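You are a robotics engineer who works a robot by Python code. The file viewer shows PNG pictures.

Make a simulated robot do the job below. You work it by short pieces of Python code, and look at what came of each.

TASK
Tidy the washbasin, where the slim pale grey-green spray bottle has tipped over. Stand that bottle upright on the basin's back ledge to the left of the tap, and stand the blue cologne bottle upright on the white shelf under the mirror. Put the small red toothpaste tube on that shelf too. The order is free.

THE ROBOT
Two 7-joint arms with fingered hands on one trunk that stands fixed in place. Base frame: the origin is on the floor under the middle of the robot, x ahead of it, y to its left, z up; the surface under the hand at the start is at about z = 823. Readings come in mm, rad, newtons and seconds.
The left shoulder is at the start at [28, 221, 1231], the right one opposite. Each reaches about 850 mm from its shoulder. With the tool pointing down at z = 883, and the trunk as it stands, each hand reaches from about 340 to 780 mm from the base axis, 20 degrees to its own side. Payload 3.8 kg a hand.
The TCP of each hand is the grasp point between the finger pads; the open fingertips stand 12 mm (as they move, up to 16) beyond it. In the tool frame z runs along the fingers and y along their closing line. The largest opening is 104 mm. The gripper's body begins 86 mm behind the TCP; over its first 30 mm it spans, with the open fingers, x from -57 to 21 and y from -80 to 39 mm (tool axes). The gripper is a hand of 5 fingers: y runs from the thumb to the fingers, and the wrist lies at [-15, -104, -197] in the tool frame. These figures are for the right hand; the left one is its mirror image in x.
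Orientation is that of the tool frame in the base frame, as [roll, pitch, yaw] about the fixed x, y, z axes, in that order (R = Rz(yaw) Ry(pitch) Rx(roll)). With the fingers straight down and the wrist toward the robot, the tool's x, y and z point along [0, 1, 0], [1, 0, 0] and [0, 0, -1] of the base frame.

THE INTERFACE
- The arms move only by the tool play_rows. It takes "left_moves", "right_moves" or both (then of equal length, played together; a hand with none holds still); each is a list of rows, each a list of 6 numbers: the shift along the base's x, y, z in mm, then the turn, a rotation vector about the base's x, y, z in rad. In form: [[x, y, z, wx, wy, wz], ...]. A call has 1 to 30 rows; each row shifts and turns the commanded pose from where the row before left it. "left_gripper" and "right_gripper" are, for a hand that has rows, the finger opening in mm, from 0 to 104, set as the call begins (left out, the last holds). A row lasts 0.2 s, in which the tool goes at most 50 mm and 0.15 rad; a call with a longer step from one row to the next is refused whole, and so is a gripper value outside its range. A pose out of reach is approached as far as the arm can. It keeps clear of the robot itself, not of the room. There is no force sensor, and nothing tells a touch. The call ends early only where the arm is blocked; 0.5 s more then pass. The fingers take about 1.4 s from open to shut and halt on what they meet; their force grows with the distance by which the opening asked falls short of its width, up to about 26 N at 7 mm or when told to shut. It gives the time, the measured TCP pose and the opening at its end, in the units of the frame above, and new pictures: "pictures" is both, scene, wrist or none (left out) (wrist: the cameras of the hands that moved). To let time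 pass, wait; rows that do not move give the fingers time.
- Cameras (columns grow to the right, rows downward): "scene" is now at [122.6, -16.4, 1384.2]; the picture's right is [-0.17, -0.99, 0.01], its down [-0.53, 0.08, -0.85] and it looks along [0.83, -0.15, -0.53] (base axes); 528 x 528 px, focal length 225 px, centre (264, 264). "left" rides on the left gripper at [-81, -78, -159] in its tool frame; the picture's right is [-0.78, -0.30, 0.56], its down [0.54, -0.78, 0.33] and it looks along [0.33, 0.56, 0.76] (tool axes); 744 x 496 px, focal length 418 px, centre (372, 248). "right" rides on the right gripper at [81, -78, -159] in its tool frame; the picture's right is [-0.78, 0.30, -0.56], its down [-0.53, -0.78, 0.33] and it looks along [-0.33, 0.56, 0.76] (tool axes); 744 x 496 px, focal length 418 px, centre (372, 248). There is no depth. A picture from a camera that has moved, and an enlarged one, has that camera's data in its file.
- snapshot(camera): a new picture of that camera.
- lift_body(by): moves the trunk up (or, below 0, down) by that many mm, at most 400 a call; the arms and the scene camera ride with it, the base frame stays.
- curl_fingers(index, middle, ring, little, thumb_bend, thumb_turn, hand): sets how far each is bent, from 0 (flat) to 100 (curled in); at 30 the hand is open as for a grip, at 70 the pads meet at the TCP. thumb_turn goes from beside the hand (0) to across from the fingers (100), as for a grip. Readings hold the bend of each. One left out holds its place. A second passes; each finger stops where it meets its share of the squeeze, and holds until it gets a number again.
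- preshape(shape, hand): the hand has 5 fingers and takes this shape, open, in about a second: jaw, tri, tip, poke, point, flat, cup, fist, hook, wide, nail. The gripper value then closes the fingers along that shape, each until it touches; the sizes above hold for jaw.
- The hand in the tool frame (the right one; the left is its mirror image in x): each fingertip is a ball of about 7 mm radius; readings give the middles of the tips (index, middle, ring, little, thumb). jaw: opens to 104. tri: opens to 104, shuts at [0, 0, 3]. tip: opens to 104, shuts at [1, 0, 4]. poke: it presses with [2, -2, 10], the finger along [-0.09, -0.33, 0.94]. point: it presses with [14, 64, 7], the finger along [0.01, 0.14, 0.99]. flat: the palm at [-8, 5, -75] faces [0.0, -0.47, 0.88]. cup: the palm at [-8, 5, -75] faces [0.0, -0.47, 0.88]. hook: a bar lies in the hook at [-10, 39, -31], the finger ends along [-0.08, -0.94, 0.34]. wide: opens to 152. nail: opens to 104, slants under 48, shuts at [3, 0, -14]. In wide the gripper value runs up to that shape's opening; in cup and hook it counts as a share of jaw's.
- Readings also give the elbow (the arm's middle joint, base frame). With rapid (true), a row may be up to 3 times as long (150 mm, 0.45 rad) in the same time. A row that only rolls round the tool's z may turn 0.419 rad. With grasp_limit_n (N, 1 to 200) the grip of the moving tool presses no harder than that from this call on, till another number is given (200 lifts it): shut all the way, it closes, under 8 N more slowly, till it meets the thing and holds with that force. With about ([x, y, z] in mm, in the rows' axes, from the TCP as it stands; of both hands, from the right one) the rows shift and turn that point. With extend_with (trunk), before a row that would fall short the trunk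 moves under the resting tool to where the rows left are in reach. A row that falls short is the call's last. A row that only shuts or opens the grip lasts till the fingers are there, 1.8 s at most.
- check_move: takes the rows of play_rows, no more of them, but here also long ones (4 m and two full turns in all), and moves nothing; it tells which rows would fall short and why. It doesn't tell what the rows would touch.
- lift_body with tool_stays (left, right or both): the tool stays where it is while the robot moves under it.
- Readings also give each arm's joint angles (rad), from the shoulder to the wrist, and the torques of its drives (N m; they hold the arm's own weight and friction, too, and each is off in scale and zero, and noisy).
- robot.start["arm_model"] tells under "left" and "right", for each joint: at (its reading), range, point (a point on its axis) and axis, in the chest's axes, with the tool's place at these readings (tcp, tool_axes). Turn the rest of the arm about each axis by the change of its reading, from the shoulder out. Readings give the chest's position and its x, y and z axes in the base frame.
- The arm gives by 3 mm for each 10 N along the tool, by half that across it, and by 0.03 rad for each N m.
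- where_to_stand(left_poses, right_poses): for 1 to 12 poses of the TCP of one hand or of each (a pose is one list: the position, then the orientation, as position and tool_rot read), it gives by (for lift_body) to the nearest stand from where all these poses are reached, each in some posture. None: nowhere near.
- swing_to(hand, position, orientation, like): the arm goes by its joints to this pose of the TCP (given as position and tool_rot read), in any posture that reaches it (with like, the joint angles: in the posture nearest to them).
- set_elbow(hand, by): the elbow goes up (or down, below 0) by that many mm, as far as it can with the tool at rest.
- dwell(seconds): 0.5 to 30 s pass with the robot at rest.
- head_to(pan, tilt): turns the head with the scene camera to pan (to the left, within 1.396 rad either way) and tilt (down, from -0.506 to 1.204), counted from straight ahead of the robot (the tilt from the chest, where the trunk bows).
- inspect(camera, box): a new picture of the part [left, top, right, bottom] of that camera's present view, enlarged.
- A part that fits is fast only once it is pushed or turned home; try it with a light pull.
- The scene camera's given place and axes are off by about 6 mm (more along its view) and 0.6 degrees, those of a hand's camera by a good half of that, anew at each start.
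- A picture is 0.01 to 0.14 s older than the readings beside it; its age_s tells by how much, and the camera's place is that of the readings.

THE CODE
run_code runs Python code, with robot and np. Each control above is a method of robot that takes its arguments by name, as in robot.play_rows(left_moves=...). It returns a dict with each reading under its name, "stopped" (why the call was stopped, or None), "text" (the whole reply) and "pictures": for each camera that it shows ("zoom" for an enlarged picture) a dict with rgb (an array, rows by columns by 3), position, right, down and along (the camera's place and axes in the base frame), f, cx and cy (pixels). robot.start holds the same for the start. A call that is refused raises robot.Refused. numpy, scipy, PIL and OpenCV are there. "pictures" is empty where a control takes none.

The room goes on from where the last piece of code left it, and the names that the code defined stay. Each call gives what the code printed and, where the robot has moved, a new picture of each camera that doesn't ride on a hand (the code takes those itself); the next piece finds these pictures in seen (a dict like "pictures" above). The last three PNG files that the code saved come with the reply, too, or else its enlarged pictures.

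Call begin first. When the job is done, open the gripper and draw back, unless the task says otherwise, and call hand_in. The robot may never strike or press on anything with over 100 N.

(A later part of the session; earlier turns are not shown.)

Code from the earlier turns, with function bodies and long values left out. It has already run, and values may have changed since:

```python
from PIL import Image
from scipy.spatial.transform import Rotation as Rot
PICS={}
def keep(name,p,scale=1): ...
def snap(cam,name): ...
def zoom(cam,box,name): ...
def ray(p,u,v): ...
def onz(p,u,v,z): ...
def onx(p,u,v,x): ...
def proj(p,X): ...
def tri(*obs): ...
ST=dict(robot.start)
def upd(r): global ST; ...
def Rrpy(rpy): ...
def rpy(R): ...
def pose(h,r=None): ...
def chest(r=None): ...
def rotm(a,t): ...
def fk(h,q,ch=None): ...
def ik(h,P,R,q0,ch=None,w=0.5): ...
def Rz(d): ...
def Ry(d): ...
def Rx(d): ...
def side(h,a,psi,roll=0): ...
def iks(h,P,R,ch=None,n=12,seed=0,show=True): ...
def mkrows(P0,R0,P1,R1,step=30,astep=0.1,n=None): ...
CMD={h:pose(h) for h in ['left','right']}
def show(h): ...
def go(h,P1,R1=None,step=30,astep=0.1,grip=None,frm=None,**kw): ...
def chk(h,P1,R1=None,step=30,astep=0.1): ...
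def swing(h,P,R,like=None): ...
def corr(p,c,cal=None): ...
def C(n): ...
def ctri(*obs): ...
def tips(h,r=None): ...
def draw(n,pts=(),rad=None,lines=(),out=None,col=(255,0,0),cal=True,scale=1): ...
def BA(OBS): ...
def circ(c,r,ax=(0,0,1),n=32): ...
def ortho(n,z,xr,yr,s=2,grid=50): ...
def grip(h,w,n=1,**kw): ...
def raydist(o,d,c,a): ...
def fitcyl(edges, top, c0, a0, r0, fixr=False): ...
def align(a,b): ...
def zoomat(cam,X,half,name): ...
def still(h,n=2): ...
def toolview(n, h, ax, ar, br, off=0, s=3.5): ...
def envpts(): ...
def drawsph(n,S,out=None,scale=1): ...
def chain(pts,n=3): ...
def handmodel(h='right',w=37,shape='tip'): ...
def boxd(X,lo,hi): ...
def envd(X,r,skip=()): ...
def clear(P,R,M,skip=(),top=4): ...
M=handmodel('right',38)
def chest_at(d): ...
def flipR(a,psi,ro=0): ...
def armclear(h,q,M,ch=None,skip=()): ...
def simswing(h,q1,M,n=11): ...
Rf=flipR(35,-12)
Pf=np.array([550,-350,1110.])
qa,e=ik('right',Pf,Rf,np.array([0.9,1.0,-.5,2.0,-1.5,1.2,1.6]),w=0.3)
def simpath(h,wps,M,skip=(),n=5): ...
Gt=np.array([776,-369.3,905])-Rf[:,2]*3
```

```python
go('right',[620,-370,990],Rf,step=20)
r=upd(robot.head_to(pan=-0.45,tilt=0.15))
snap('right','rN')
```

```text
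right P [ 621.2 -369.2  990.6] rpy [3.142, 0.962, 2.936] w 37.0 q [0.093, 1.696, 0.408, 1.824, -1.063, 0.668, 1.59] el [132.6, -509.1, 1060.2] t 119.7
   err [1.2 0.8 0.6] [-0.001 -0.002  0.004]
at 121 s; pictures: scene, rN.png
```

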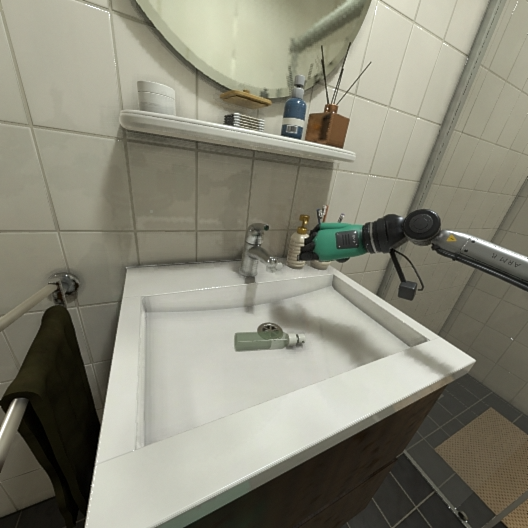

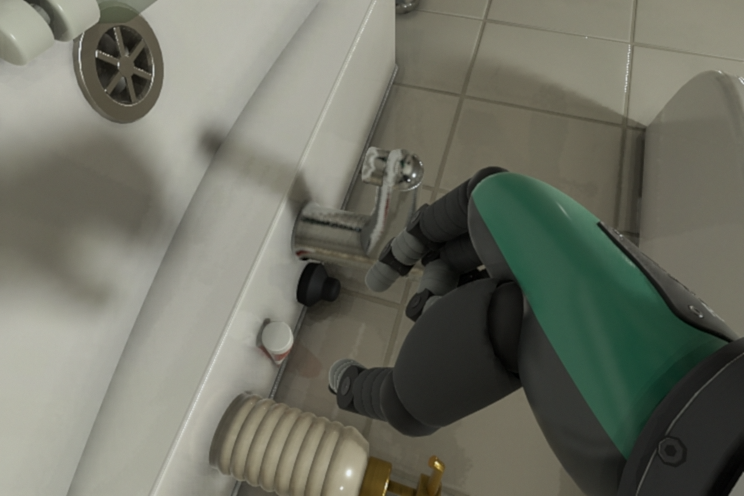

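```python
go('right',Gt+[-55,1,25],Rf,step=15)
zoom('right',[230,240,440,440],'rO');zoomat('scene',[760,-369,915],44,'sO')
tc=np.array([755.6,-369.3,906]);ta=np.array([80,0,-11.]);ta/=np.linalg.norm(ta)
L=[circ(tc,12.5,ta),circ(tc+ta*20,12.5,ta),[[835,-352.5,896],[835,-385.5,896]]]
draw('rO',tips('right')[[0,4]],7,lines=L);draw('sO',tips('right')[[0,4]],7,lines=L)
```

```text
right P [ 718.6 -366.7  930.1] rpy [3.14, 0.96, 2.936] w 37.0 q [-0.564, 2.032, 0.73, 1.457, -0.515, 0.457, 1.121] el [223.3, -475.4, 1093.6] t 122.9
   err [ 0.   1.1 -1.6] [ 0.001 -0.     0.005]
at 123 s; pictures: scene, sO.png, rO_d.png, sO_d.png
```

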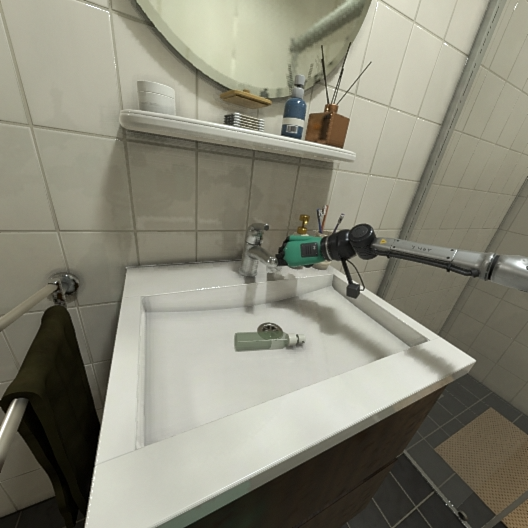

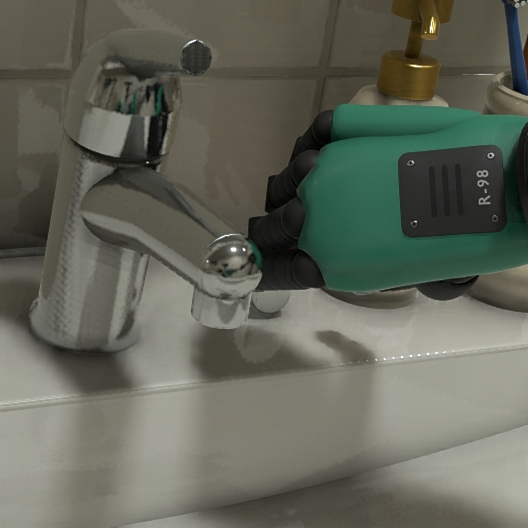

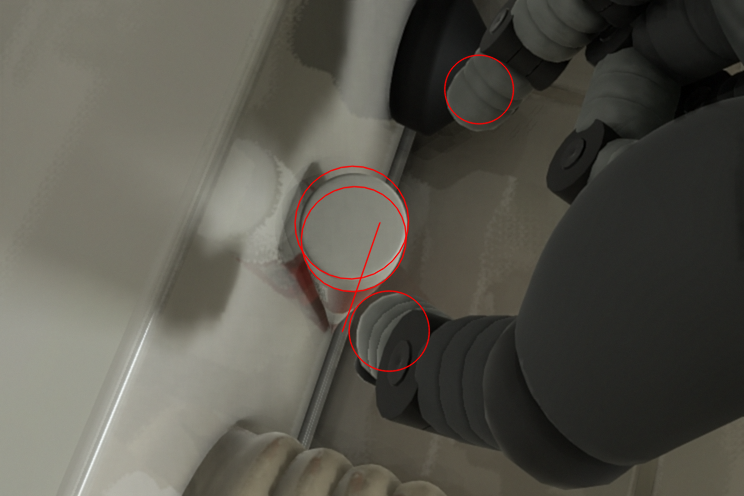

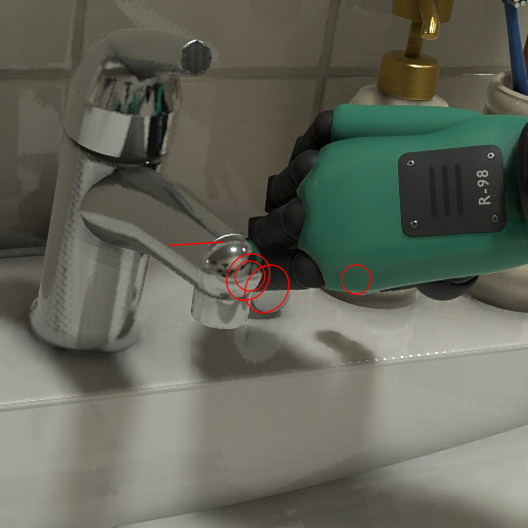

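```python
Gt=np.array([778,-370,903.5])-Rf[:,2]*3.5
go('right',Gt+[-22,0,9],Rf,step=8)
zoom('right',[230,240,440,440],'rP')
go('right',Gt,Rf,step=5);still('right');show('right')
zoom('right',[230,240,440,440],'rQ');snap('right','rQ2')
print(tips('right')[[0,4]])
draw('rQ',tips('right')[[0,4]],7,lines=L)
```

```text
right P [ 753.6 -368.3  912.9] rpy [3.141, 0.961, 2.938] w 37.0 q [-0.75, 2.128, 0.852, 1.278, -0.393, 0.482, 0.995] el [257.5, -455.8, 1087.6] t 124.9
   err [ 0.4  1.1 -1.6] [ 0.    -0.001  0.006]
right P [ 774.4 -368.7  905.6] rpy [3.142, 0.959, 2.936] w 37.0 q [-0.852, 2.201, 0.916, 1.145, -0.328, 0.515, 0.932] el [277.5, -444.9, 1077.2] t 126.2
   err [-0.8  0.7  0.1] [-0.     0.001  0.004]
right P [ 774.4 -369.   905.1] rpy [3.141, 0.962, 2.937] w 37.0 q [-0.852, 2.201, 0.916, 1.147, -0.326, 0.513, 0.93] el [277.5, -444.9, 1077.2] t 126.8
[[ 783.582 -343.736  903.142]
 [ 771.769 -395.312  902.925]]
at 127 s; pictures: scene, rQ.png, rQ2.png, rQ_d.png
```

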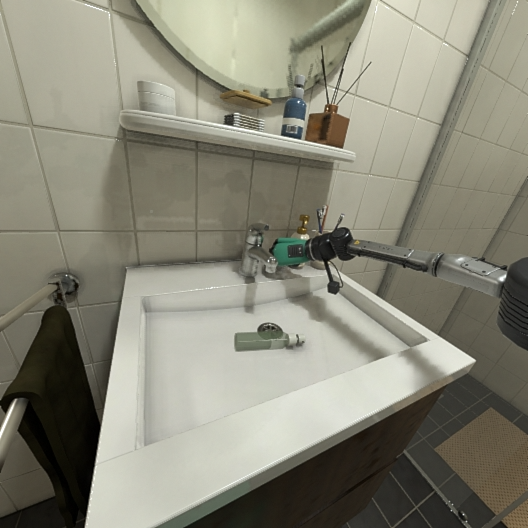

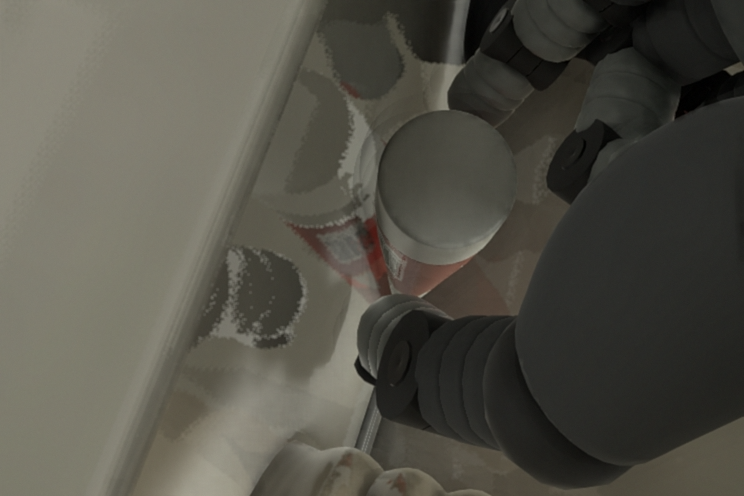

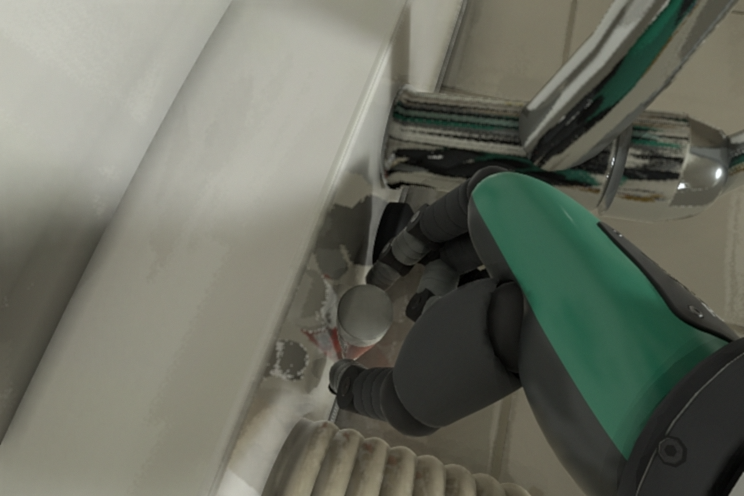

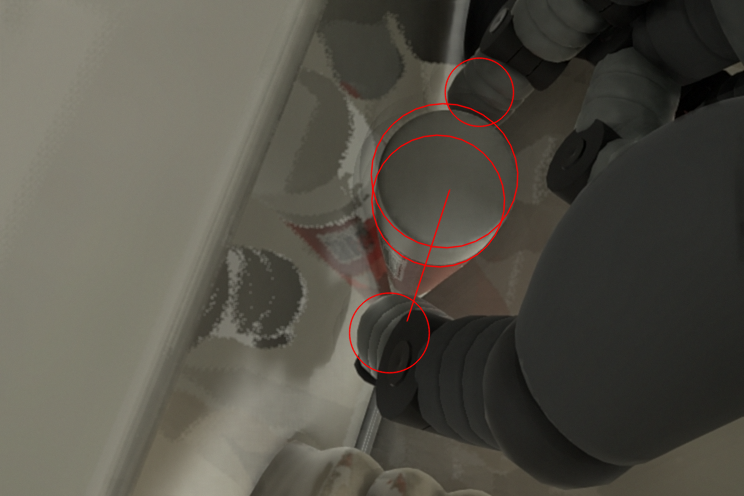

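```python
go('right',Gt+[2.5,0,0],Rf,step=2)
grip('right',0,grasp_limit_n=7)
zoom('right',[230,240,440,440],'rR')
go('right',CMD['right'][0]+[-6,0,20],Rf,step=6)
zoom('right',[230,240,440,440],'rS');print(ST['right_fingertips'])
```

```text
right P [ 777.1 -370.2  904.2] rpy [3.141, 0.962, 2.935] w 37.0 q [-0.862, 2.21, 0.923, 1.129, -0.321, 0.518, 0.925] el [281.5, -441.4, 1077.5] t 127.5
   err [-0.6 -0.8 -1.3] [-0.    -0.002  0.003]
right tip w 18.6 bend [62.0, 95.0, 97.0, 99.0, 61.0, 100.0] 
   tips [[0.3, 15.3, 3.8], [-8.2, -4.0, -50.9], [-24.7, -6.9, -59.2], [-35.5, -8.0, -65.4], [1.0, -18.6, 2.4]]
right P [ 771.6 -368.7  925.4] rpy [3.141, 0.962, 2.935] w 8.5 q [-0.785, 2.199, 0.88, 1.162, -0.347, 0.531, 0.977] el [274.0, -445.3, 1089.4] t 130.1
   err [-0.1  0.7 -0.1] [-0.    -0.002  0.003]
[[0.9, 9.5, 4.2], [-8.4, -4.5, -50.2], [-24.9, -6.4, -57.5], [-35.9, -8.6, -64.0], [-0.1, -12.2, 3.3]]
at 130 s; pictures: scene, rR.png, rS.png
```

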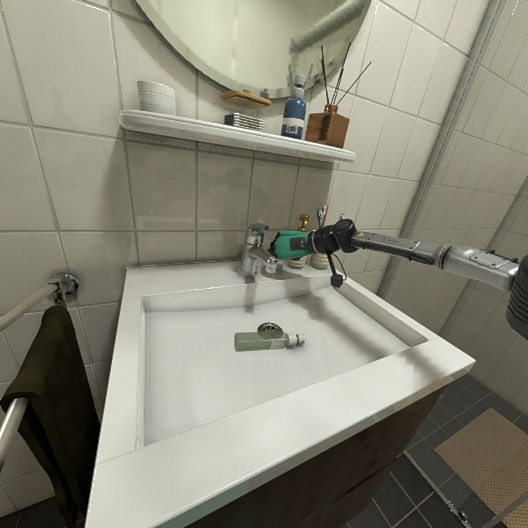

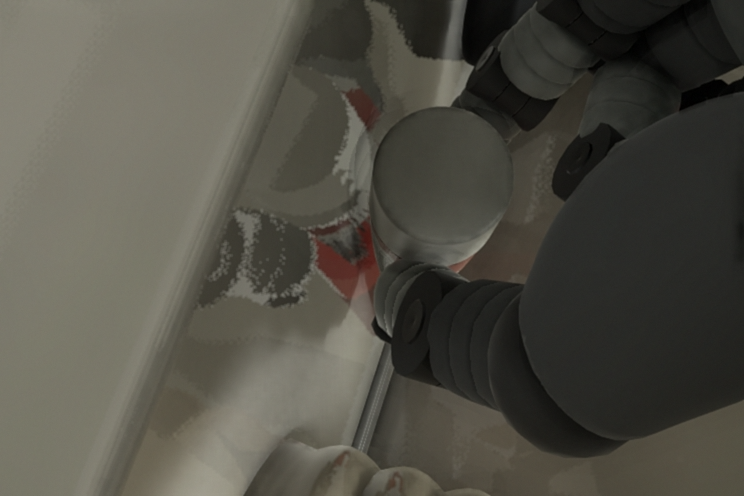

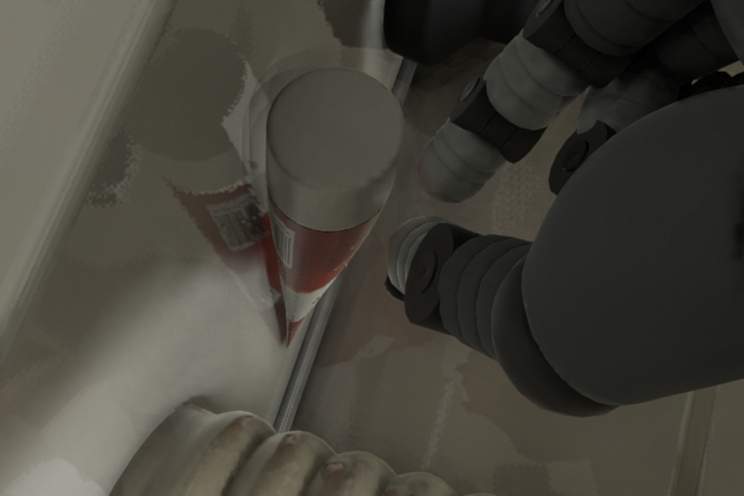

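```python
draw('rS',tips('right')[[0,4]],7,lines=L)
grip('right',38)
go('right',Gt+[-45,0,40],Rf,step=10)
zoom('right',[180,240,420,440],'rT')
draw('rT',tips('right')[[0,4]],7,lines=L)
```

```text
right tip w 35.0 bend [55.0, 93.0, 95.0, 97.0, 56.0, 100.0] 
   tips [[-0.8, 25.7, 4.4], [-9.1, -4.3, -47.0], [-24.7, -6.3, -54.5], [-35.6, -8.7, -61.7], [0.7, -26.8, 2.6]]
right P [ 730.2 -369.8  946. ] rpy [3.141, 0.962, 2.935] w 35.0 q [-0.618, 2.063, 0.798, 1.386, -0.518, 0.496, 1.127] el [233.4, -467.3, 1100.3] t 132.9
   err [ 0.  -0.4  0.5] [-0.    -0.002  0.003]
at 133 s; pictures: scene, rS_d.png, rT.png, rT_d.png
```

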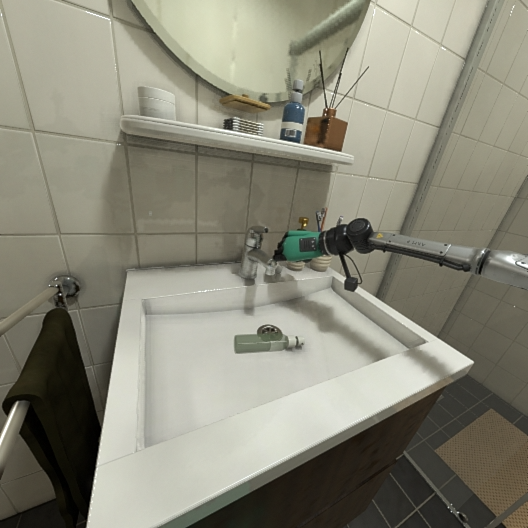

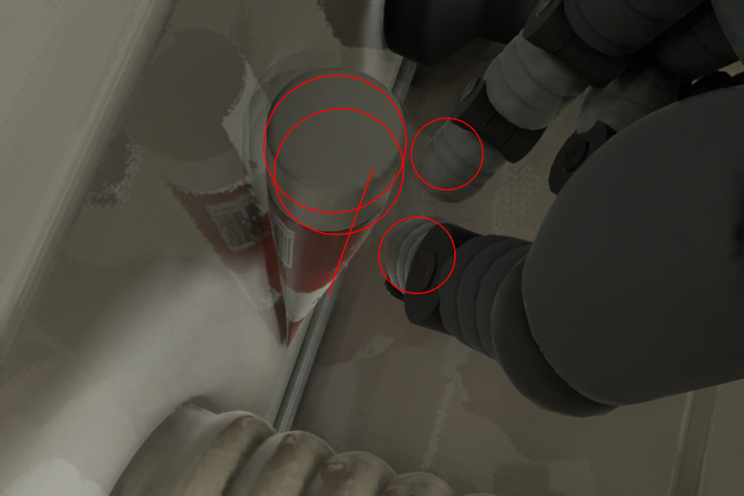

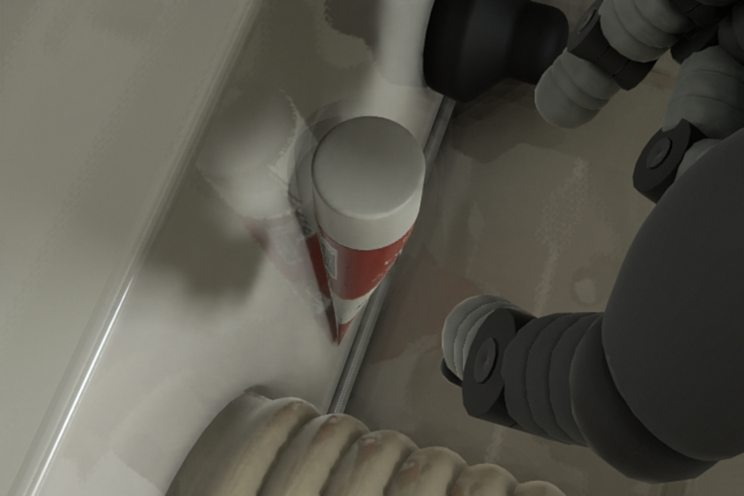

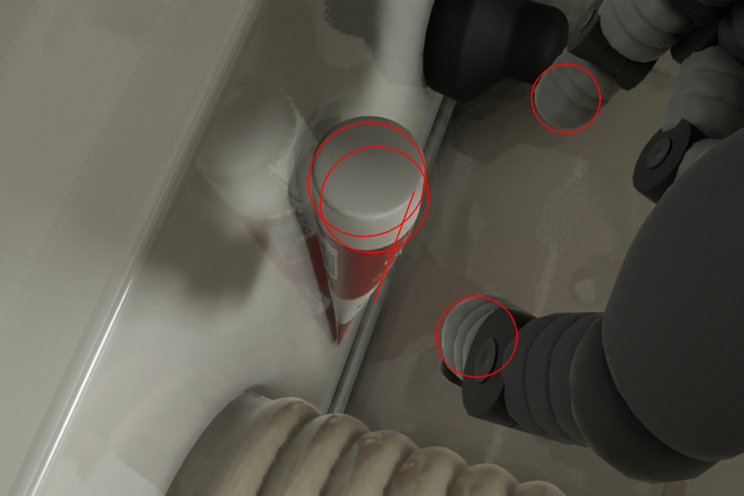

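```python
print('cap',ctri(('rS',334,124),('rT',368,166)), onx(C('rS'),334,124,755.6),onx(C('rT'),368,166,755.6))
print('crimpR',onx(C('rS'),288,347,832),onx(C('rT'),338,345,832))
# reflection of the cap end in rO
print('rO cap',onx(C('rO'),353,224,755.6),'refl',onx(C('rO'),236,187,755.6))
print('rS refl',onx(C('rS'),185,80,755.6))
print('rQ tips',ctri(('rQ',392,330),('rS',1,1))[0][:0], onx(C('rQ'),268,296,771.8),onx(C('rQ'),393,332,771.8), onx(C('rQ'),365,62,783.6),onx(C('rQ'),482,93,783.6))
ims=[(255*(PICS[n]['rgb']/255.)**.55).astype(np.uint8)[0:420,200:620] for n in ['rQ','rR','rS']]
Image.fromarray(np.hstack(ims)).save('cmp.png')
```

```text
cap (array([ 753.6, -367. ,  905.6]), [0.4, 0.4]) [ 755.6   -366.23   904.676] [ 755.6   -366.771  905.25 ]
crimpR [ 832.    -400.01   892.002] [ 832.    -399.694  891.731]
rO cap [ 755.6   -369.85   906.528] refl [ 755.6   -369.469  878.121]
rS refl [ 755.6   -366.     875.381]
rQ tips [] [ 771.8   -395.689  880.021] [ 771.8   -395.023  903.57 ] [ 783.6   -344.046  878.354] [ 783.6   -343.806  903.828]
at 133 s; pictures: cmp.png
```

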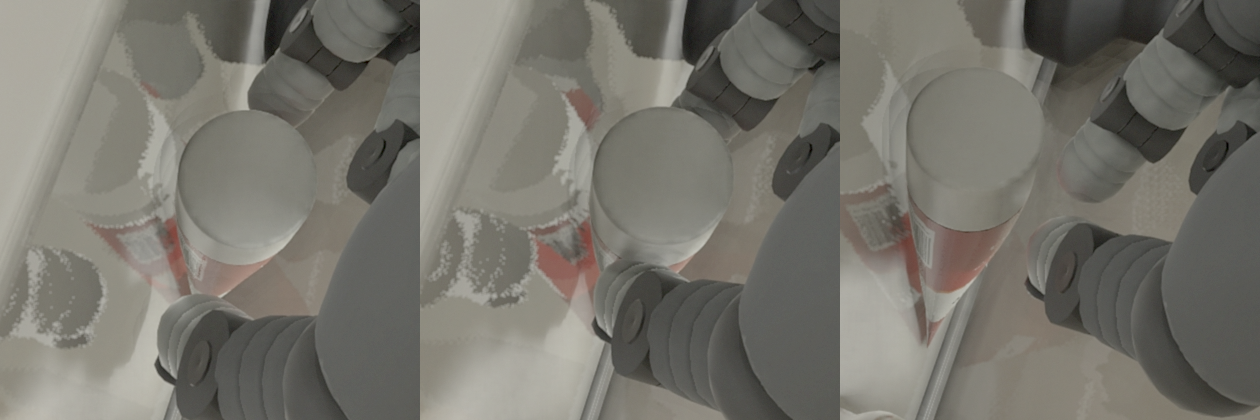

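```python
tc=np.array([754.3,-366.6,905.5]);ta=np.array([80,-17,-13.]);ta/=np.linalg.norm(ta)
L=[circ(tc,11.5,ta),circ(tc+ta*19,11.5,ta)]
Gt=tc+ta*15+[0,0,-2]-Rf[:,2]*3.5;print(Gt)
go('right',Gt+[-20,4,12],Rf,step=10)
go('right',Gt,Rf,step=5);still('right');show('right');print(tips('right')[[0,4]])
zoom('right',[230,240,440,440],'rQ')
grip('right',0,grasp_limit_n=10);print(tips('right')[[0,4]])
zoom('right',[230,240,440,440],'rR')
go('right',CMD['right'][0]+[0,0,5],Rf,step=2.5);print(ST['right_fingertips'])
zoom('right',[230,240,440,440],'rS')
def strip(names,box=(0,420,200,620),g=.55,out='cmp'):
    Image.fromarray(np.hstack([(255*(PICS[n]['rgb']/255.)**g).astype(np.uint8)[box[0]:box[1],box[2]:box[3]] for n in names])).save(out+'.png')
strip(['rQ','rR','rS'])
```

```text
[ 765.986 -369.083  903.153]
right P [ 746.3 -365.3  913.7] rpy [3.141, 0.962, 2.937] w 35.0 q [-0.752, 2.103, 0.862, 1.319, -0.443, 0.466, 1.03] el [249.5, -459.1, 1089.6] t 134.0
   err [ 0.3 -0.2 -1.5] [-0.    -0.002  0.005]
right P [ 766.2 -368.9  903.3] rpy [3.141, 0.962, 2.937] w 35.0 q [-0.86, 2.164, 0.932, 1.196, -0.374, 0.494, 0.953] el [267.8, -449.2, 1077.3] t 135.5
   err [0.2 0.2 0.1] [-0.    -0.002  0.005]
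right P [ 766.2 -368.8  903.2] rpy [3.141, 0.962, 2.937] w 35.0 q [-0.86, 2.164, 0.932, 1.197, -0.374, 0.494, 0.953] el [267.8, -449.2, 1077.3] t 135.9
[[ 775.392 -344.457  901.349]
 [ 762.465 -395.394  901.13 ]]
right tip w 16.2 bend [64.0, 94.0, 97.0, 98.0, 63.0, 100.0] 
   tips [[-0.3, 14.2, 3.8], [-9.2, -4.2, -49.3], [-25.0, -6.3, -58.1], [-36.0, -7.8, -64.3], [-0.6, -18.7, 3.4]]
[[ 772.225 -355.773  901.178]
 [ 765.339 -387.945  901.641]]
right P [ 764.6 -368.2  907.8] rpy [3.141, 0.962, 2.937] w 16.4 q [-0.846, 2.166, 0.925, 1.197, -0.377, 0.497, 0.962] el [266.9, -450.0, 1083.0] t 137.9
   err [-1.4  0.9 -0.4] [-0.    -0.002  0.005]
[[-0.3, 14.2, 3.8], [-9.7, -2.6, -57.3], [-24.6, -6.4, -63.4], [-35.6, -7.1, -68.4], [0.5, -17.6, 3.0]]
at 138 s; pictures: scene, rR.png, rS.png, cmp.png
```

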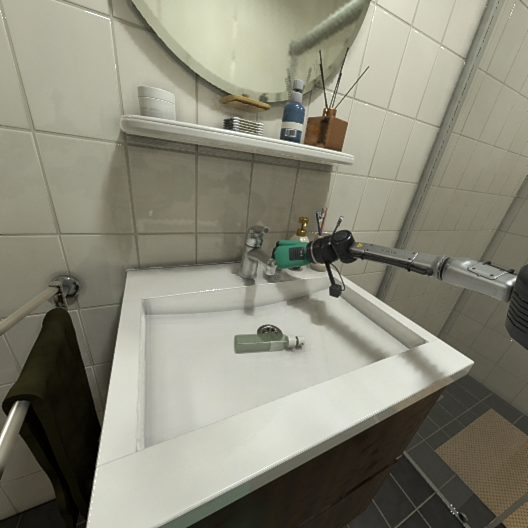

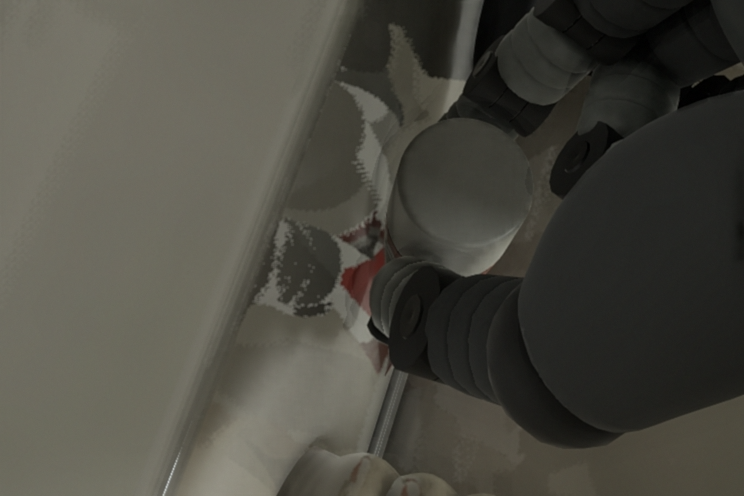

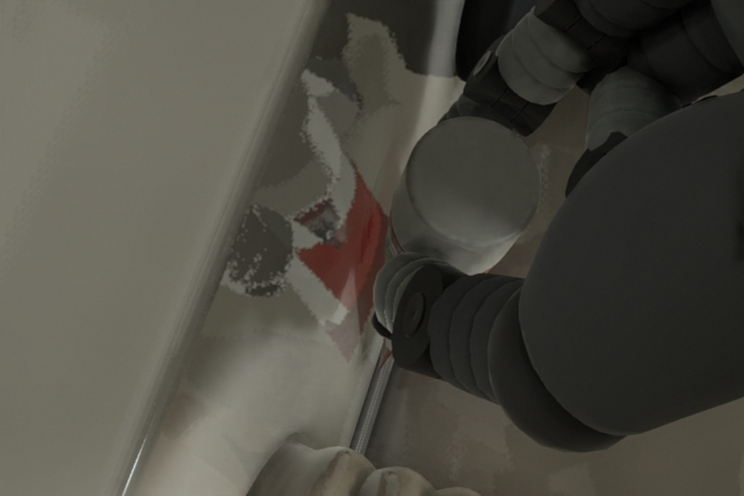

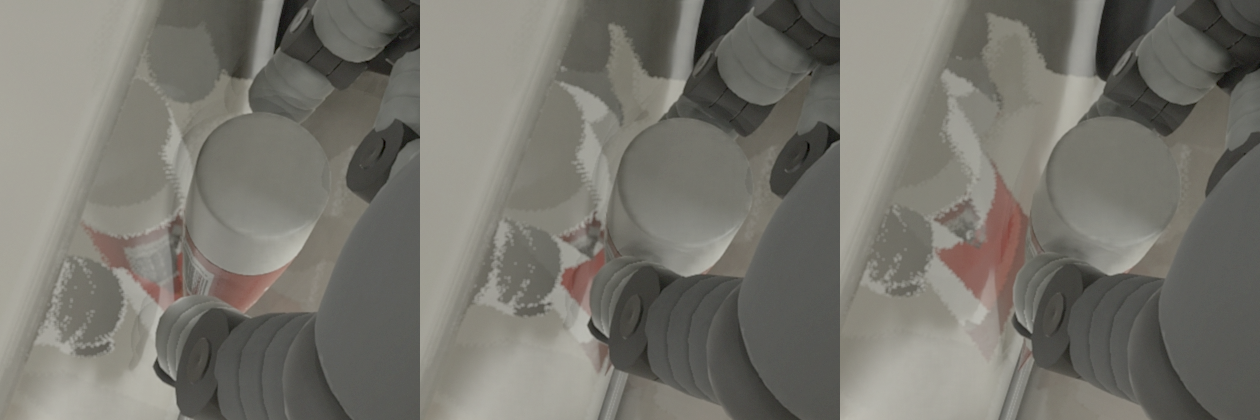

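```python
upd(robot.dwell(seconds=3));print(ST['right_gripper_width'],ST['right_fingertips'])
zoom('right',[230,240,440,440],'rT')
go('right',CMD['right'][0]+[-5,1,7],Rf,step=3);print(ST['right_fingertips'])
zoom('right',[230,240,440,440],'rU')
strip(['rS','rT','rU'])
```

```text
16.7 [[-0.3, 14.2, 3.8], [-8.9, -2.5, -58.9], [-24.3, -5.0, -66.1], [-37.1, -5.2, -70.9], [0.5, -17.6, 3.0]]
right P [ 760.5 -369.1  914.4] rpy [3.141, 0.962, 2.935] w 16.7 q [-0.805, 2.15, 0.899, 1.23, -0.394, 0.494, 0.99] el [265.1, -450.8, 1083.1] t 141.9
   err [-0.5 -1.  -0.8] [-0.    -0.002  0.003]
[[-0.3, 14.2, 3.8], [-8.9, -2.5, -58.9], [-24.3, -5.0, -66.1], [-37.1, -5.2, -70.9], [0.5, -17.6, 3.0]]
at 142 s; pictures: scene, rT.png, rU.png, cmp.png
```

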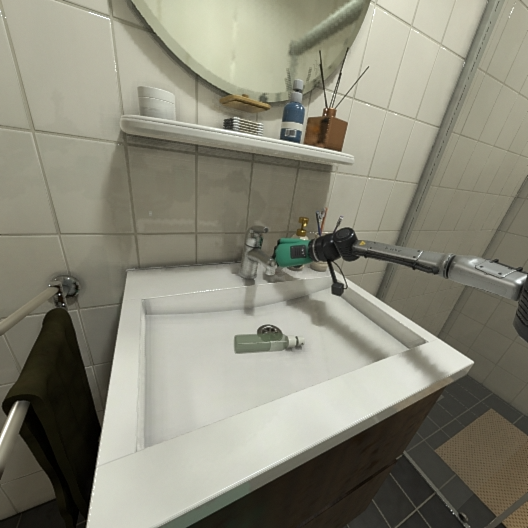

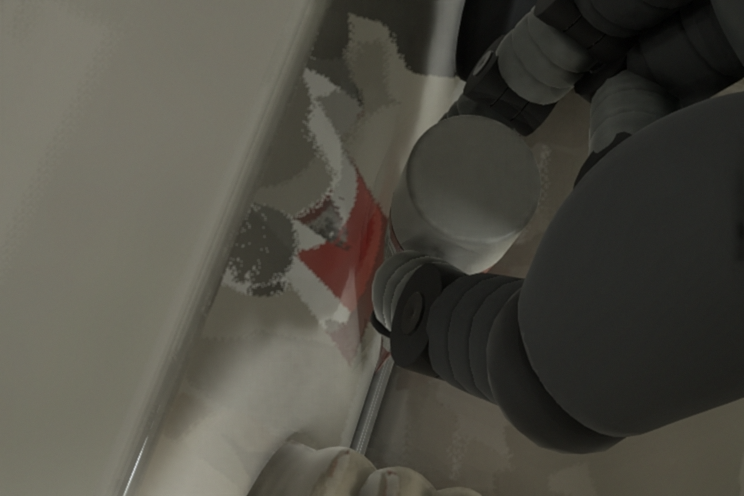

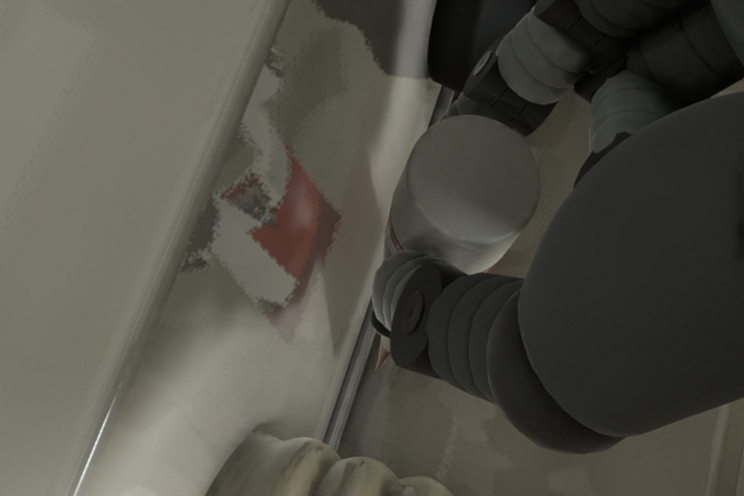

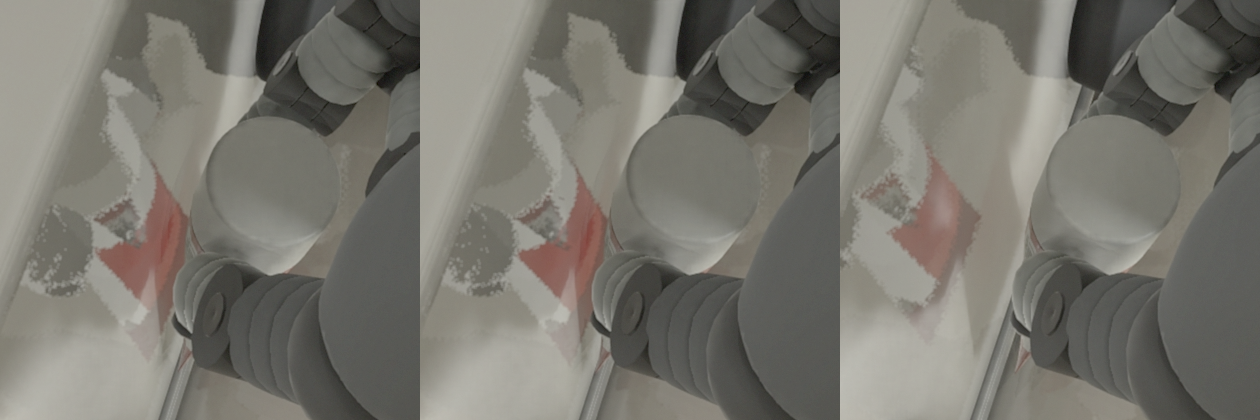

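```python
go('right',[748,-361,924],Rf,step=5)
go('right',[690,-359,950],Rf,step=10)
zoom('right',[230,240,440,440],'rV')
go('right',[610,-362,990],Rf,step=15)
go('right',[570,-340,1090],Rf,step=20)
zoom('right',[230,240,440,440],'rW');strip(['rU','rV','rW'])
zoomat('scene',CMD['right'][0]+[25,0,0],45,'sW')
```

```text
right P [ 748.9 -362.   923.5] rpy [3.141, 0.962, 2.935] w 16.7 q [-0.726, 2.121, 0.841, 1.318, -0.438, 0.464, 1.047] el [252.0, -456.9, 1091.9] t 143.1
   err [ 0.9 -1.  -0.5] [-0.    -0.002  0.003]
right P [ 689.5 -358.1  950.6] rpy [3.138, 0.962, 2.932] w 16.7 q [-0.391, 1.96, 0.628, 1.599, -0.672, 0.454, 1.281] el [196.7, -484.2, 1101.6] t 145.0
   err [-0.5  0.9  0.6] [ 0.002 -0.002  0.003]
right P [ 609.3 -361.7  989.4] rpy [3.138, 0.962, 2.934] w 16.7 q [0.232, 1.651, 0.295, 1.88, -1.141, 0.688, 1.655] el [126.9, -511.2, 1049.3] t 146.6
   err [-0.7  0.3 -0.6] [ 0.002 -0.002  0.005]
right P [ 569.  -339.  1091.2] rpy [3.141, 0.962, 2.937] w 16.7 q [0.417, 1.716, 0.387, 1.913, -1.121, 0.894, 1.843] el [115.6, -506.7, 1076.2] t 148.2
   err [-1.   1.   1.2] [-0.    -0.002  0.005]
at 148 s; pictures: scene, rW.png, cmp.png, sW.png
```

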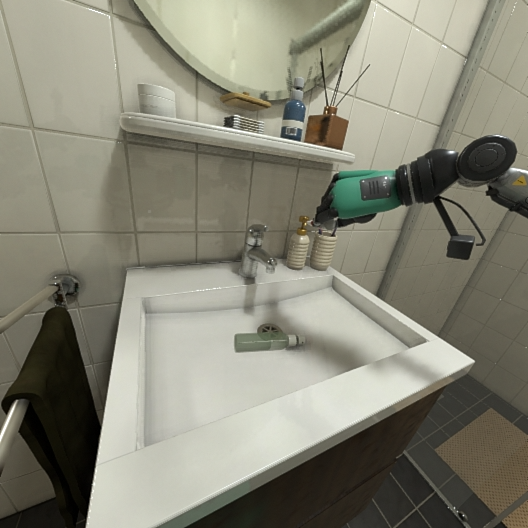

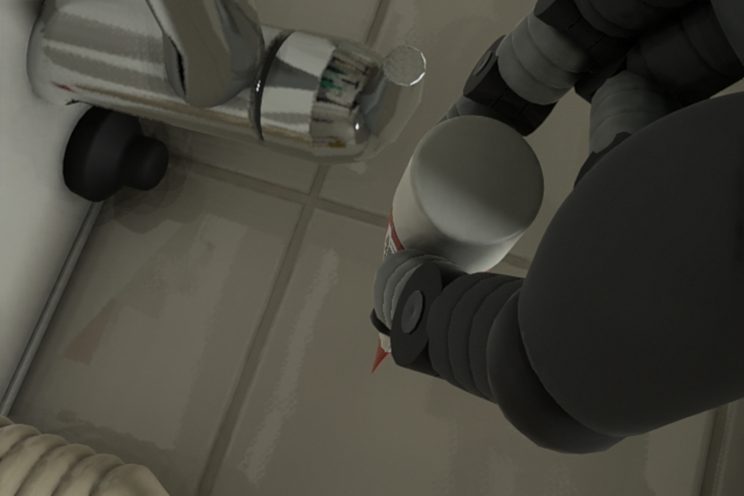

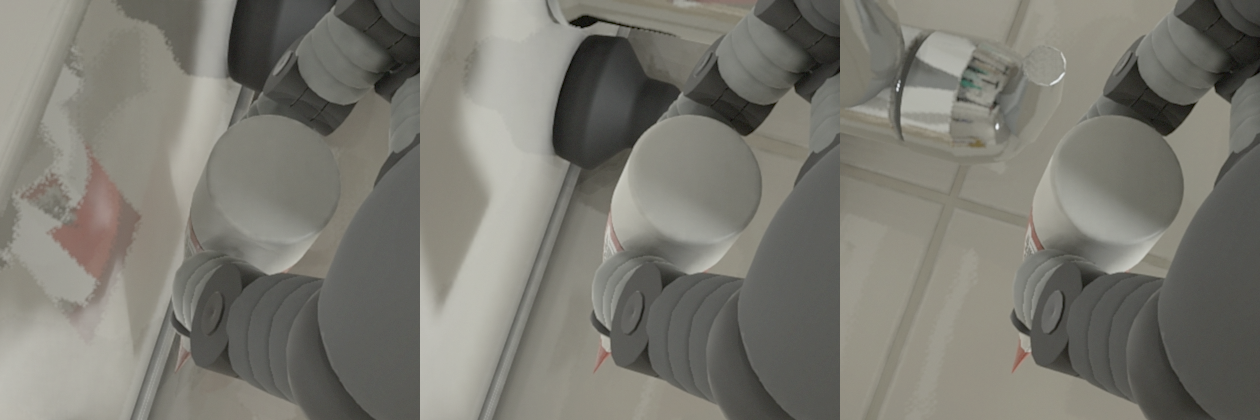

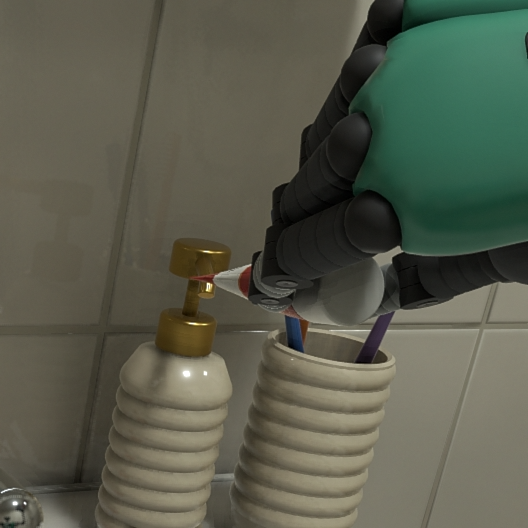

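```python
go('right',[560,-320,1100],Rf)
r=upd(robot.lift_body(by=150));show('right');show('left');print(ST['chest position'])
CMD['left']=pose('left');CMD['right']=pose('right')
Rs=flipR(35,-9)
simpath('right',[([570,-300,1290],Rf),([620,-130,1290],Rs),([745,-128,1275],Rs),([745,-128,1246],Rs)],M,n=2)
chk('right',[620,-130,1290],Rs)
zoom('right',[230,240,440,440],'rX')
```

```text
right P [ 558.5 -318.8 1099.4] rpy [3.141, 0.962, 2.935] w 16.7 q [0.438, 1.745, 0.394, 1.96, -1.133, 0.883, 1.916] el [115.5, -508.4, 1086.5] t 148.9
   err [-1.5  1.2 -0.6] [-0.    -0.002  0.003]
right P [ 560.1 -318.6 1247.5] rpy [3.141, 0.959, 2.935] w 16.7 q [0.072, 2.1, 0.229, 1.808, -0.642, 0.564, 1.555] el [72.3, -471.5, 1339.2] t 151.2
left P [ 600.3  229.6 1298.4] rpy [-3.14, 1.219, 2.789] w 103.6 q [1.11, 0.421, -0.318, 2.004, 0.016, -1.733, 1.862] el [282.2, 332.9, 1072.1] t 151.2
[-1.1, 1.0, 1194.3]
[ 565. -309. 1269.] e=0 [ 0.04  2.15  0.28  1.77 -0.61  0.58  1.57] el [  77. -460. 1355.] [(109.4, 'shelf', 'index'), (143.1, 'blue', 'index')] (287, 'diff', 9)
[ 570. -300. 1290.] e=0 [ 0.01  2.2   0.34  1.72 -0.58  0.6   1.59] el [  83. -450. 1367.] [(112.7, 'shelf', 'index'), (141.3, 'blue', 'index')] (287, 'blue', 9)
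[ 595. -215. 1290.] e=0 [-0.15  2.4   0.46  1.71 -0.51  0.47  1.68] el [ 118. -408. 1401.] [(91.7, 'shelf', 'index'), (136.1, 'swabs', 'index')] (263, 'blue', 9)
[ 620. -130. 1290.] e=0 [-0.33  2.55  0.66  1.62 -0.67  0.43  1.92] el [ 165. -369. 1410.] [(72.6, 'shelf', 'index'), (123.6, 'swabs', 'thumb')] (255, 'shelf', 9)
[ 682. -129. 1282.] e=0 [-0.67  2.55  0.98  1.34 -0.91  0.56  1.94] el [ 228. -364. 1362.] [(40.2, 'shelf', 'index'), (64.5, 'swabs', 'thumb')] (203, 'blue', 9)
[ 745. -128. 1275.] e=19 [-1.12  2.55  1.57  1.13 -1.36  0.72  1.93] el [ 281. -359. 1281.] [(21.8, 'swabs', 'thumb'), (27.4, 'jar', 'index')] (157, 'blue', 9)
[ 745. -128. 1260.] e=16 [-1.13  2.55  1.56  1.14 -1.36  0.71  1.94] el [ 282. -359. 1277.] [(14.1, 'shelf', 'thumb'), (21.7, 'swabs', 'thumb')] (146, 'shelf', 9)
[ 745. -128. 1246.] e=13 [-1.13  2.55  1.52  1.14 -1.34  0.68  1.93] el [ 282. -359. 1276.] [(0.7, 'shelf', 'thumb'), (21.8, 'swabs', 'thumb')] (136, 'shelf', 9)
every row is in reach
right fingertips at the last pose, as now bent (base frame): [[625.0, -118.0, 1290.0], [577.0, -126.0, 1334.0], [580.0, -130.0, 1351.0], [583.0, -130.0, 1364.0], [619.0, -149.0, 1291.0]]
at 151 s; pictures: scene, rX.png
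```

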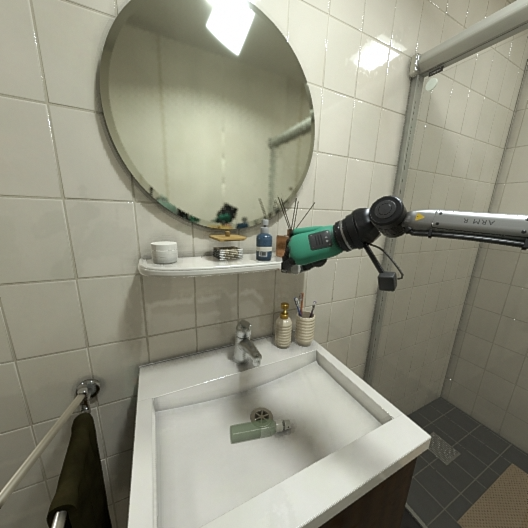

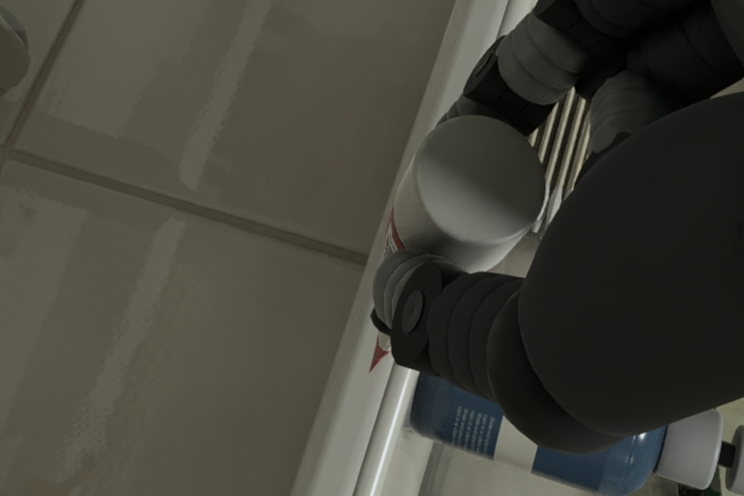

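```python
CMD['right']=(np.array([560,-319,1248.]),Rf)
r=upd(robot.set_elbow(hand='right',by=-250));show('right')
simpath('right',[([575,-290,1290],Rf),([620,-130,1290],Rs),([745,-128,1275],Rs),([745,-128,1246],Rs)],M,n=2)
rows=[];P0,R0=CMD['right']
for P1,R1 in [([575,-290,1290],Rf),([620,-130,1290],Rs),([745,-128,1275],Rs),([745,-128,1246],Rs)]:
    rows+=mkrows(P0,R0,P1,R1);P0,R0=np.array(P1,float),R1
print(robot.check_move(right_moves=rows)['text'])
```

```text
right P [ 559.2 -320.5 1249.9] rpy [-3.141, 0.961, 2.936] w 16.7 q [-0.925, 1.77, 1.508, 1.806, -1.279, 0.908, 1.904] el [113.0, -501.3, 1232.2] t 153.5
[ 568. -304. 1269.] e=0 [-0.9   1.84  1.52  1.76 -1.29  0.93  1.95] el [ 128. -494. 1244.] [(107.1, 'shelf', 'index'), (142.2, 'blue', 'index')] (285, 'diff', 9)
[ 575. -290. 1290.] e=0 [-0.88  1.91  1.53  1.71 -1.3   0.95  1.98] el [ 143. -485. 1258.] [(108.3, 'shelf', 'index'), (137.7, 'blue', 'thumb')] (281, 'blue', 9)
[ 598. -210. 1290.] e=0 [-0.89  2.09  1.5   1.69 -1.38  0.88  2.15] el [ 183. -458. 1281.] [(89.6, 'shelf', 'index'), (133.6, 'swabs', 'index')] (261, 'blue', 9)
[ 620. -130. 1290.] e=0 [-0.9   2.31  1.48  1.61 -1.45  0.82  2.28] el [ 223. -417. 1304.] [(72.6, 'shelf', 'index'), (123.6, 'swabs', 'thumb')] (255, 'shelf', 9)
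[ 682. -129. 1282.] e=0 [-1.    2.46  1.51  1.33 -1.38  0.79  2.1 ] el [ 257. -381. 1299.] [(40.2, 'shelf', 'index'), (64.5, 'swabs', 'thumb')] (203, 'blue', 9)
[ 745. -128. 1275.] e=20 [-1.11  2.55  1.57  1.13 -1.36  0.72  1.93] el [ 280. -360. 1279.] [(21.8, 'swabs', 'thumb'), (27.1, 'shelf', 'thumb')] (157, 'blue', 9)
[ 745. -128. 1260.] e=17 [-1.13  2.55  1.57  1.14 -1.36  0.71  1.94] el [ 282. -360. 1275.] [(13.8, 'shelf', 'thumb'), (21.7, 'swabs', 'thumb')] (146, 'shelf', 9)
[ 745. -128. 1246.] e=13 [-1.13  2.55  1.53  1.14 -1.35  0.69  1.94] el [ 282. -360. 1273.] [(0.5, 'shelf', 'thumb'), (21.8, 'swabs', 'thumb')] (136, 'shelf', 9)
right hand would fall short: row 12, 13 (row 12: joint 2 at its end (1 is at the shoulder); short by 3.0 mm and 0.0 rad; another posture of the arm reaches the last pose; with extend_with the robot looks for a place from which the rows are in reach)
right fingertips at the last pose, as now bent (base frame): [[750.0, -115.0, 1246.0], [702.0, -123.0, 1289.0], [705.0, -127.0, 1306.0], [707.0, -127.0, 1319.0], [744.0, -146.0, 1246.0]]
at 153 s; pictures: scene
```

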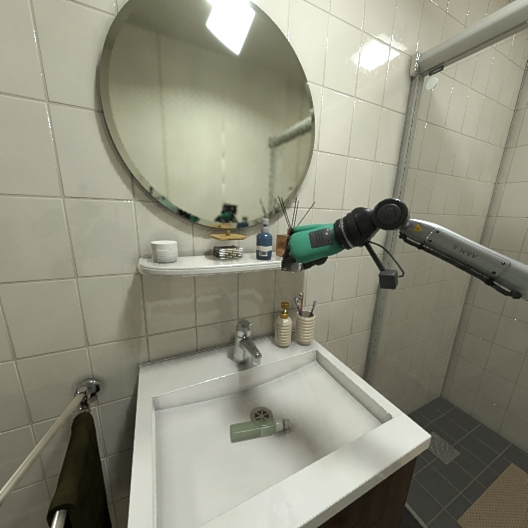

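```python
Pq=np.array([550,-300,1270.])
qb,e=ik('right',Pq,Rf,np.array([1.5,1.2,-1.0,1.8,-1.5,0.9,2.0]),w=0.3);print(qb,e)
simswing('right',qb,M)
q0=np.array(ST['right_joint angles'])
print([round(float(np.degrees(np.linalg.norm(Rot.from_matrix(fk('right',q0+(qb-q0)*t)[1]@Rf.T).as_rotvec())))) for t in np.linspace(0,1,11)])
```

```text
[ 1.637  1.29  -0.908  1.83  -1.454  1.087  2.023] 0.00013633927101725196
0.0 tcp [ 559. -319. 1251.] wr [ 388. -390. 1376.] el [ 113. -501. 1232.] ([(111.3, 'shelf', 'index'), (146.2, 'blue', 'index')], (288, 'diff', 9))
0.1 tcp [ 549. -354. 1257.] wr [ 373. -410. 1382.] el [  94. -505. 1234.] ([(120.2, 'shelf', 'index'), (149.5, 'blue', 'index')], (304, 'diff', 9))
0.2 tcp [ 539. -385. 1259.] wr [ 359. -431. 1383.] el [  79. -508. 1229.] ([(129.5, 'shelf', 'index'), (154.3, 'diff', 'index')], (318, 'diff', 9))
0.3 tcp [ 530. -408. 1256.] wr [ 348. -448. 1380.] el [  68. -511. 1219.] ([(136.9, 'shelf', 'index'), (158.7, 'diff', 'index')], (328, 'diff', 9))
0.4 tcp [ 525. -420. 1251.] wr [ 342. -460. 1374.] el [  63. -512. 1206.] ([(141.0, 'shelf', 'index'), (163.0, 'diff', 'index')], (331, 'shelf', 9))
0.5 tcp [ 524. -421. 1245.] wr [ 342. -465. 1367.] el [  66. -512. 1193.] ([(141.0, 'shelf', 'index'), (163.6, 'diff', 'index')], (328, 'shelf', 9))
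0.6 tcp [ 528. -409. 1241.] wr [ 347. -461. 1362.] el [  76. -511. 1182.] ([(137.4, 'shelf', 'index'), (160.5, 'diff', 'index')], (316, 'front', 0))
0.7 tcp [ 535. -389. 1242.] wr [ 356. -448. 1362.] el [  90. -509. 1176.] ([(131.8, 'shelf', 'index'), (157.5, 'diff', 'index')], (302, 'front', 0))
0.8 tcp [ 542. -361. 1247.] wr [ 366. -428. 1368.] el [ 108. -505. 1178.] ([(126.3, 'shelf', 'index'), (156.5, 'blue', 'index')], (292, 'front', 0))
0.9 tcp [ 547. -330. 1257.] wr [ 374. -401. 1379.] el [ 126. -500. 1187.] ([(123.3, 'shelf', 'index'), (154.7, 'blue', 'index')], (288, 'front', 0))
1.0 tcp [ 550. -300. 1270.] wr [ 379. -370. 1395.] el [ 142. -494. 1203.] ([(124.2, 'shelf', 'index'), (160.2, 'blue', 'index')], (294, 'front', 0))
[0, 4, 8, 10, 12, 13, 12, 11, 8, 5, 0]
at 153 s; pictures: none, as the robot has not moved
```

```python
go('right',[520,-300,1280],Rf,step=20)
Pq=np.array([540,-220,1290.])
qb,e=ik('right',Pq,Rf,np.array([1.5,0.9,-1.0,1.8,-1.5,0.9,2.0]),w=0.3);print(qb,e)
simswing('right',qb,M,6)
swing('right',Pq,Rf,qb)
zoom('right',[230,240,440,440],'rY');strip(['rW','rX','rY'])
rows=[];P0,R0=CMD['right']
for P1,R1 in [([620,-130,1290],Rs),([745,-128,1275],Rs),([745,-128,1246],Rs)]:
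    rows+=mkrows(P0,R0,P1,R1);P0,R0=np.array(P1,float),R1
print(robot.check_move(right_moves=rows)['text'])
```

```text
right P [ 519.8 -300.9 1283.4] rpy [3.141, 0.964, 2.936] w 16.7 q [-0.822, 1.737, 1.536, 1.908, -1.297, 1.002, 2.025] el [100.6, -500.9, 1234.0] t 154.4
   err [-0.2 -0.9  3.4] [-0.001 -0.004  0.004]
[ 1.709  1.123 -0.91   1.912 -1.625  1.167  2.28 ] 0.000341655763923699
0.0 tcp [ 519. -300. 1283.] wr [ 347. -371. 1408.] el [ 101. -503. 1235.] ([(158.0, 'shelf', 'index'), (190.1, 'blue', 'index')], (336, 'blue', 9))
0.2 tcp [ 504. -373. 1280.] wr [ 323. -418. 1403.] el [  67. -511. 1218.] ([(167.1, 'shelf', 'index'), (189.7, 'diff', 'index')], (348, 'front', 0))
0.4 tcp [ 501. -401. 1262.] wr [ 318. -445. 1382.] el [  64. -512. 1183.] ([(165.6, 'shelf', 'index'), (186.9, 'diff', 'index')], (324, 'front', 0))
0.6 tcp [ 517. -370. 1251.] wr [ 337. -431. 1369.] el [  95. -507. 1158.] ([(149.6, 'shelf', 'index'), (177.9, 'diff', 'index')], (285, 'front', 0))
0.8 tcp [ 535. -298. 1262.] wr [ 362. -374. 1382.] el [ 144. -493. 1165.] ([(135.5, 'shelf', 'index'), (172.7, 'blue', 'index')], (261, 'front', 0))
1.0 tcp [ 540. -220. 1290.] wr [ 369. -290. 1415.] el [ 185. -473. 1212.] ([(140.0, 'shelf', 'index'), (190.4, 'blue', 'thumb')], (282, 'front', 0))
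Traceback (most recent call last):
  File "code60", line 6, in <module>
    swing('right',Pq,Rf,qb)
    ~~~~~^^^^^^^^^^^^^^^^^^
  File "code9", line 32, in swing
    r=upd(robot.swing_to(**a));CMD[h]=(np.array(P,float),R);show(h);return r
          ~~~~~~~~~~~~~~^^^^^
Refused: it found no way there; nothing moved
at 154 s; pictures: scene
```

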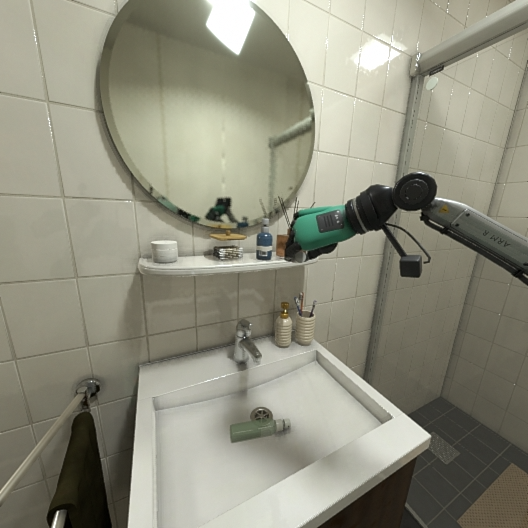

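```python
go('right',[520,-370,1190],Rf,step=20)
r=upd(robot.set_elbow(hand='right',by=-150));show('right')
zoom('right',[230,240,440,440],'rY');strip(['rW','rX','rY'])
```

```text
right P [ 519.9 -371.4 1191.4] rpy [3.14, 0.961, 2.935] w 16.7 q [-0.895, 1.517, 1.393, 1.934, -1.216, 0.876, 1.723] el [52.2, -513.9, 1190.5] t 156.1
   err [-0.1 -1.4  1.4] [ 0.001 -0.001  0.004]
right P [ 520.3 -372.5 1191.6] rpy [3.133, 0.957, 2.926] w 15.5 q [0.677, 0.81, 0.314, 1.932, -1.815, 1.56, 1.765] el [166.9, -438.6, 1040.9] t 158.7
at 159 s; pictures: scene, rY.png, cmp.png
```

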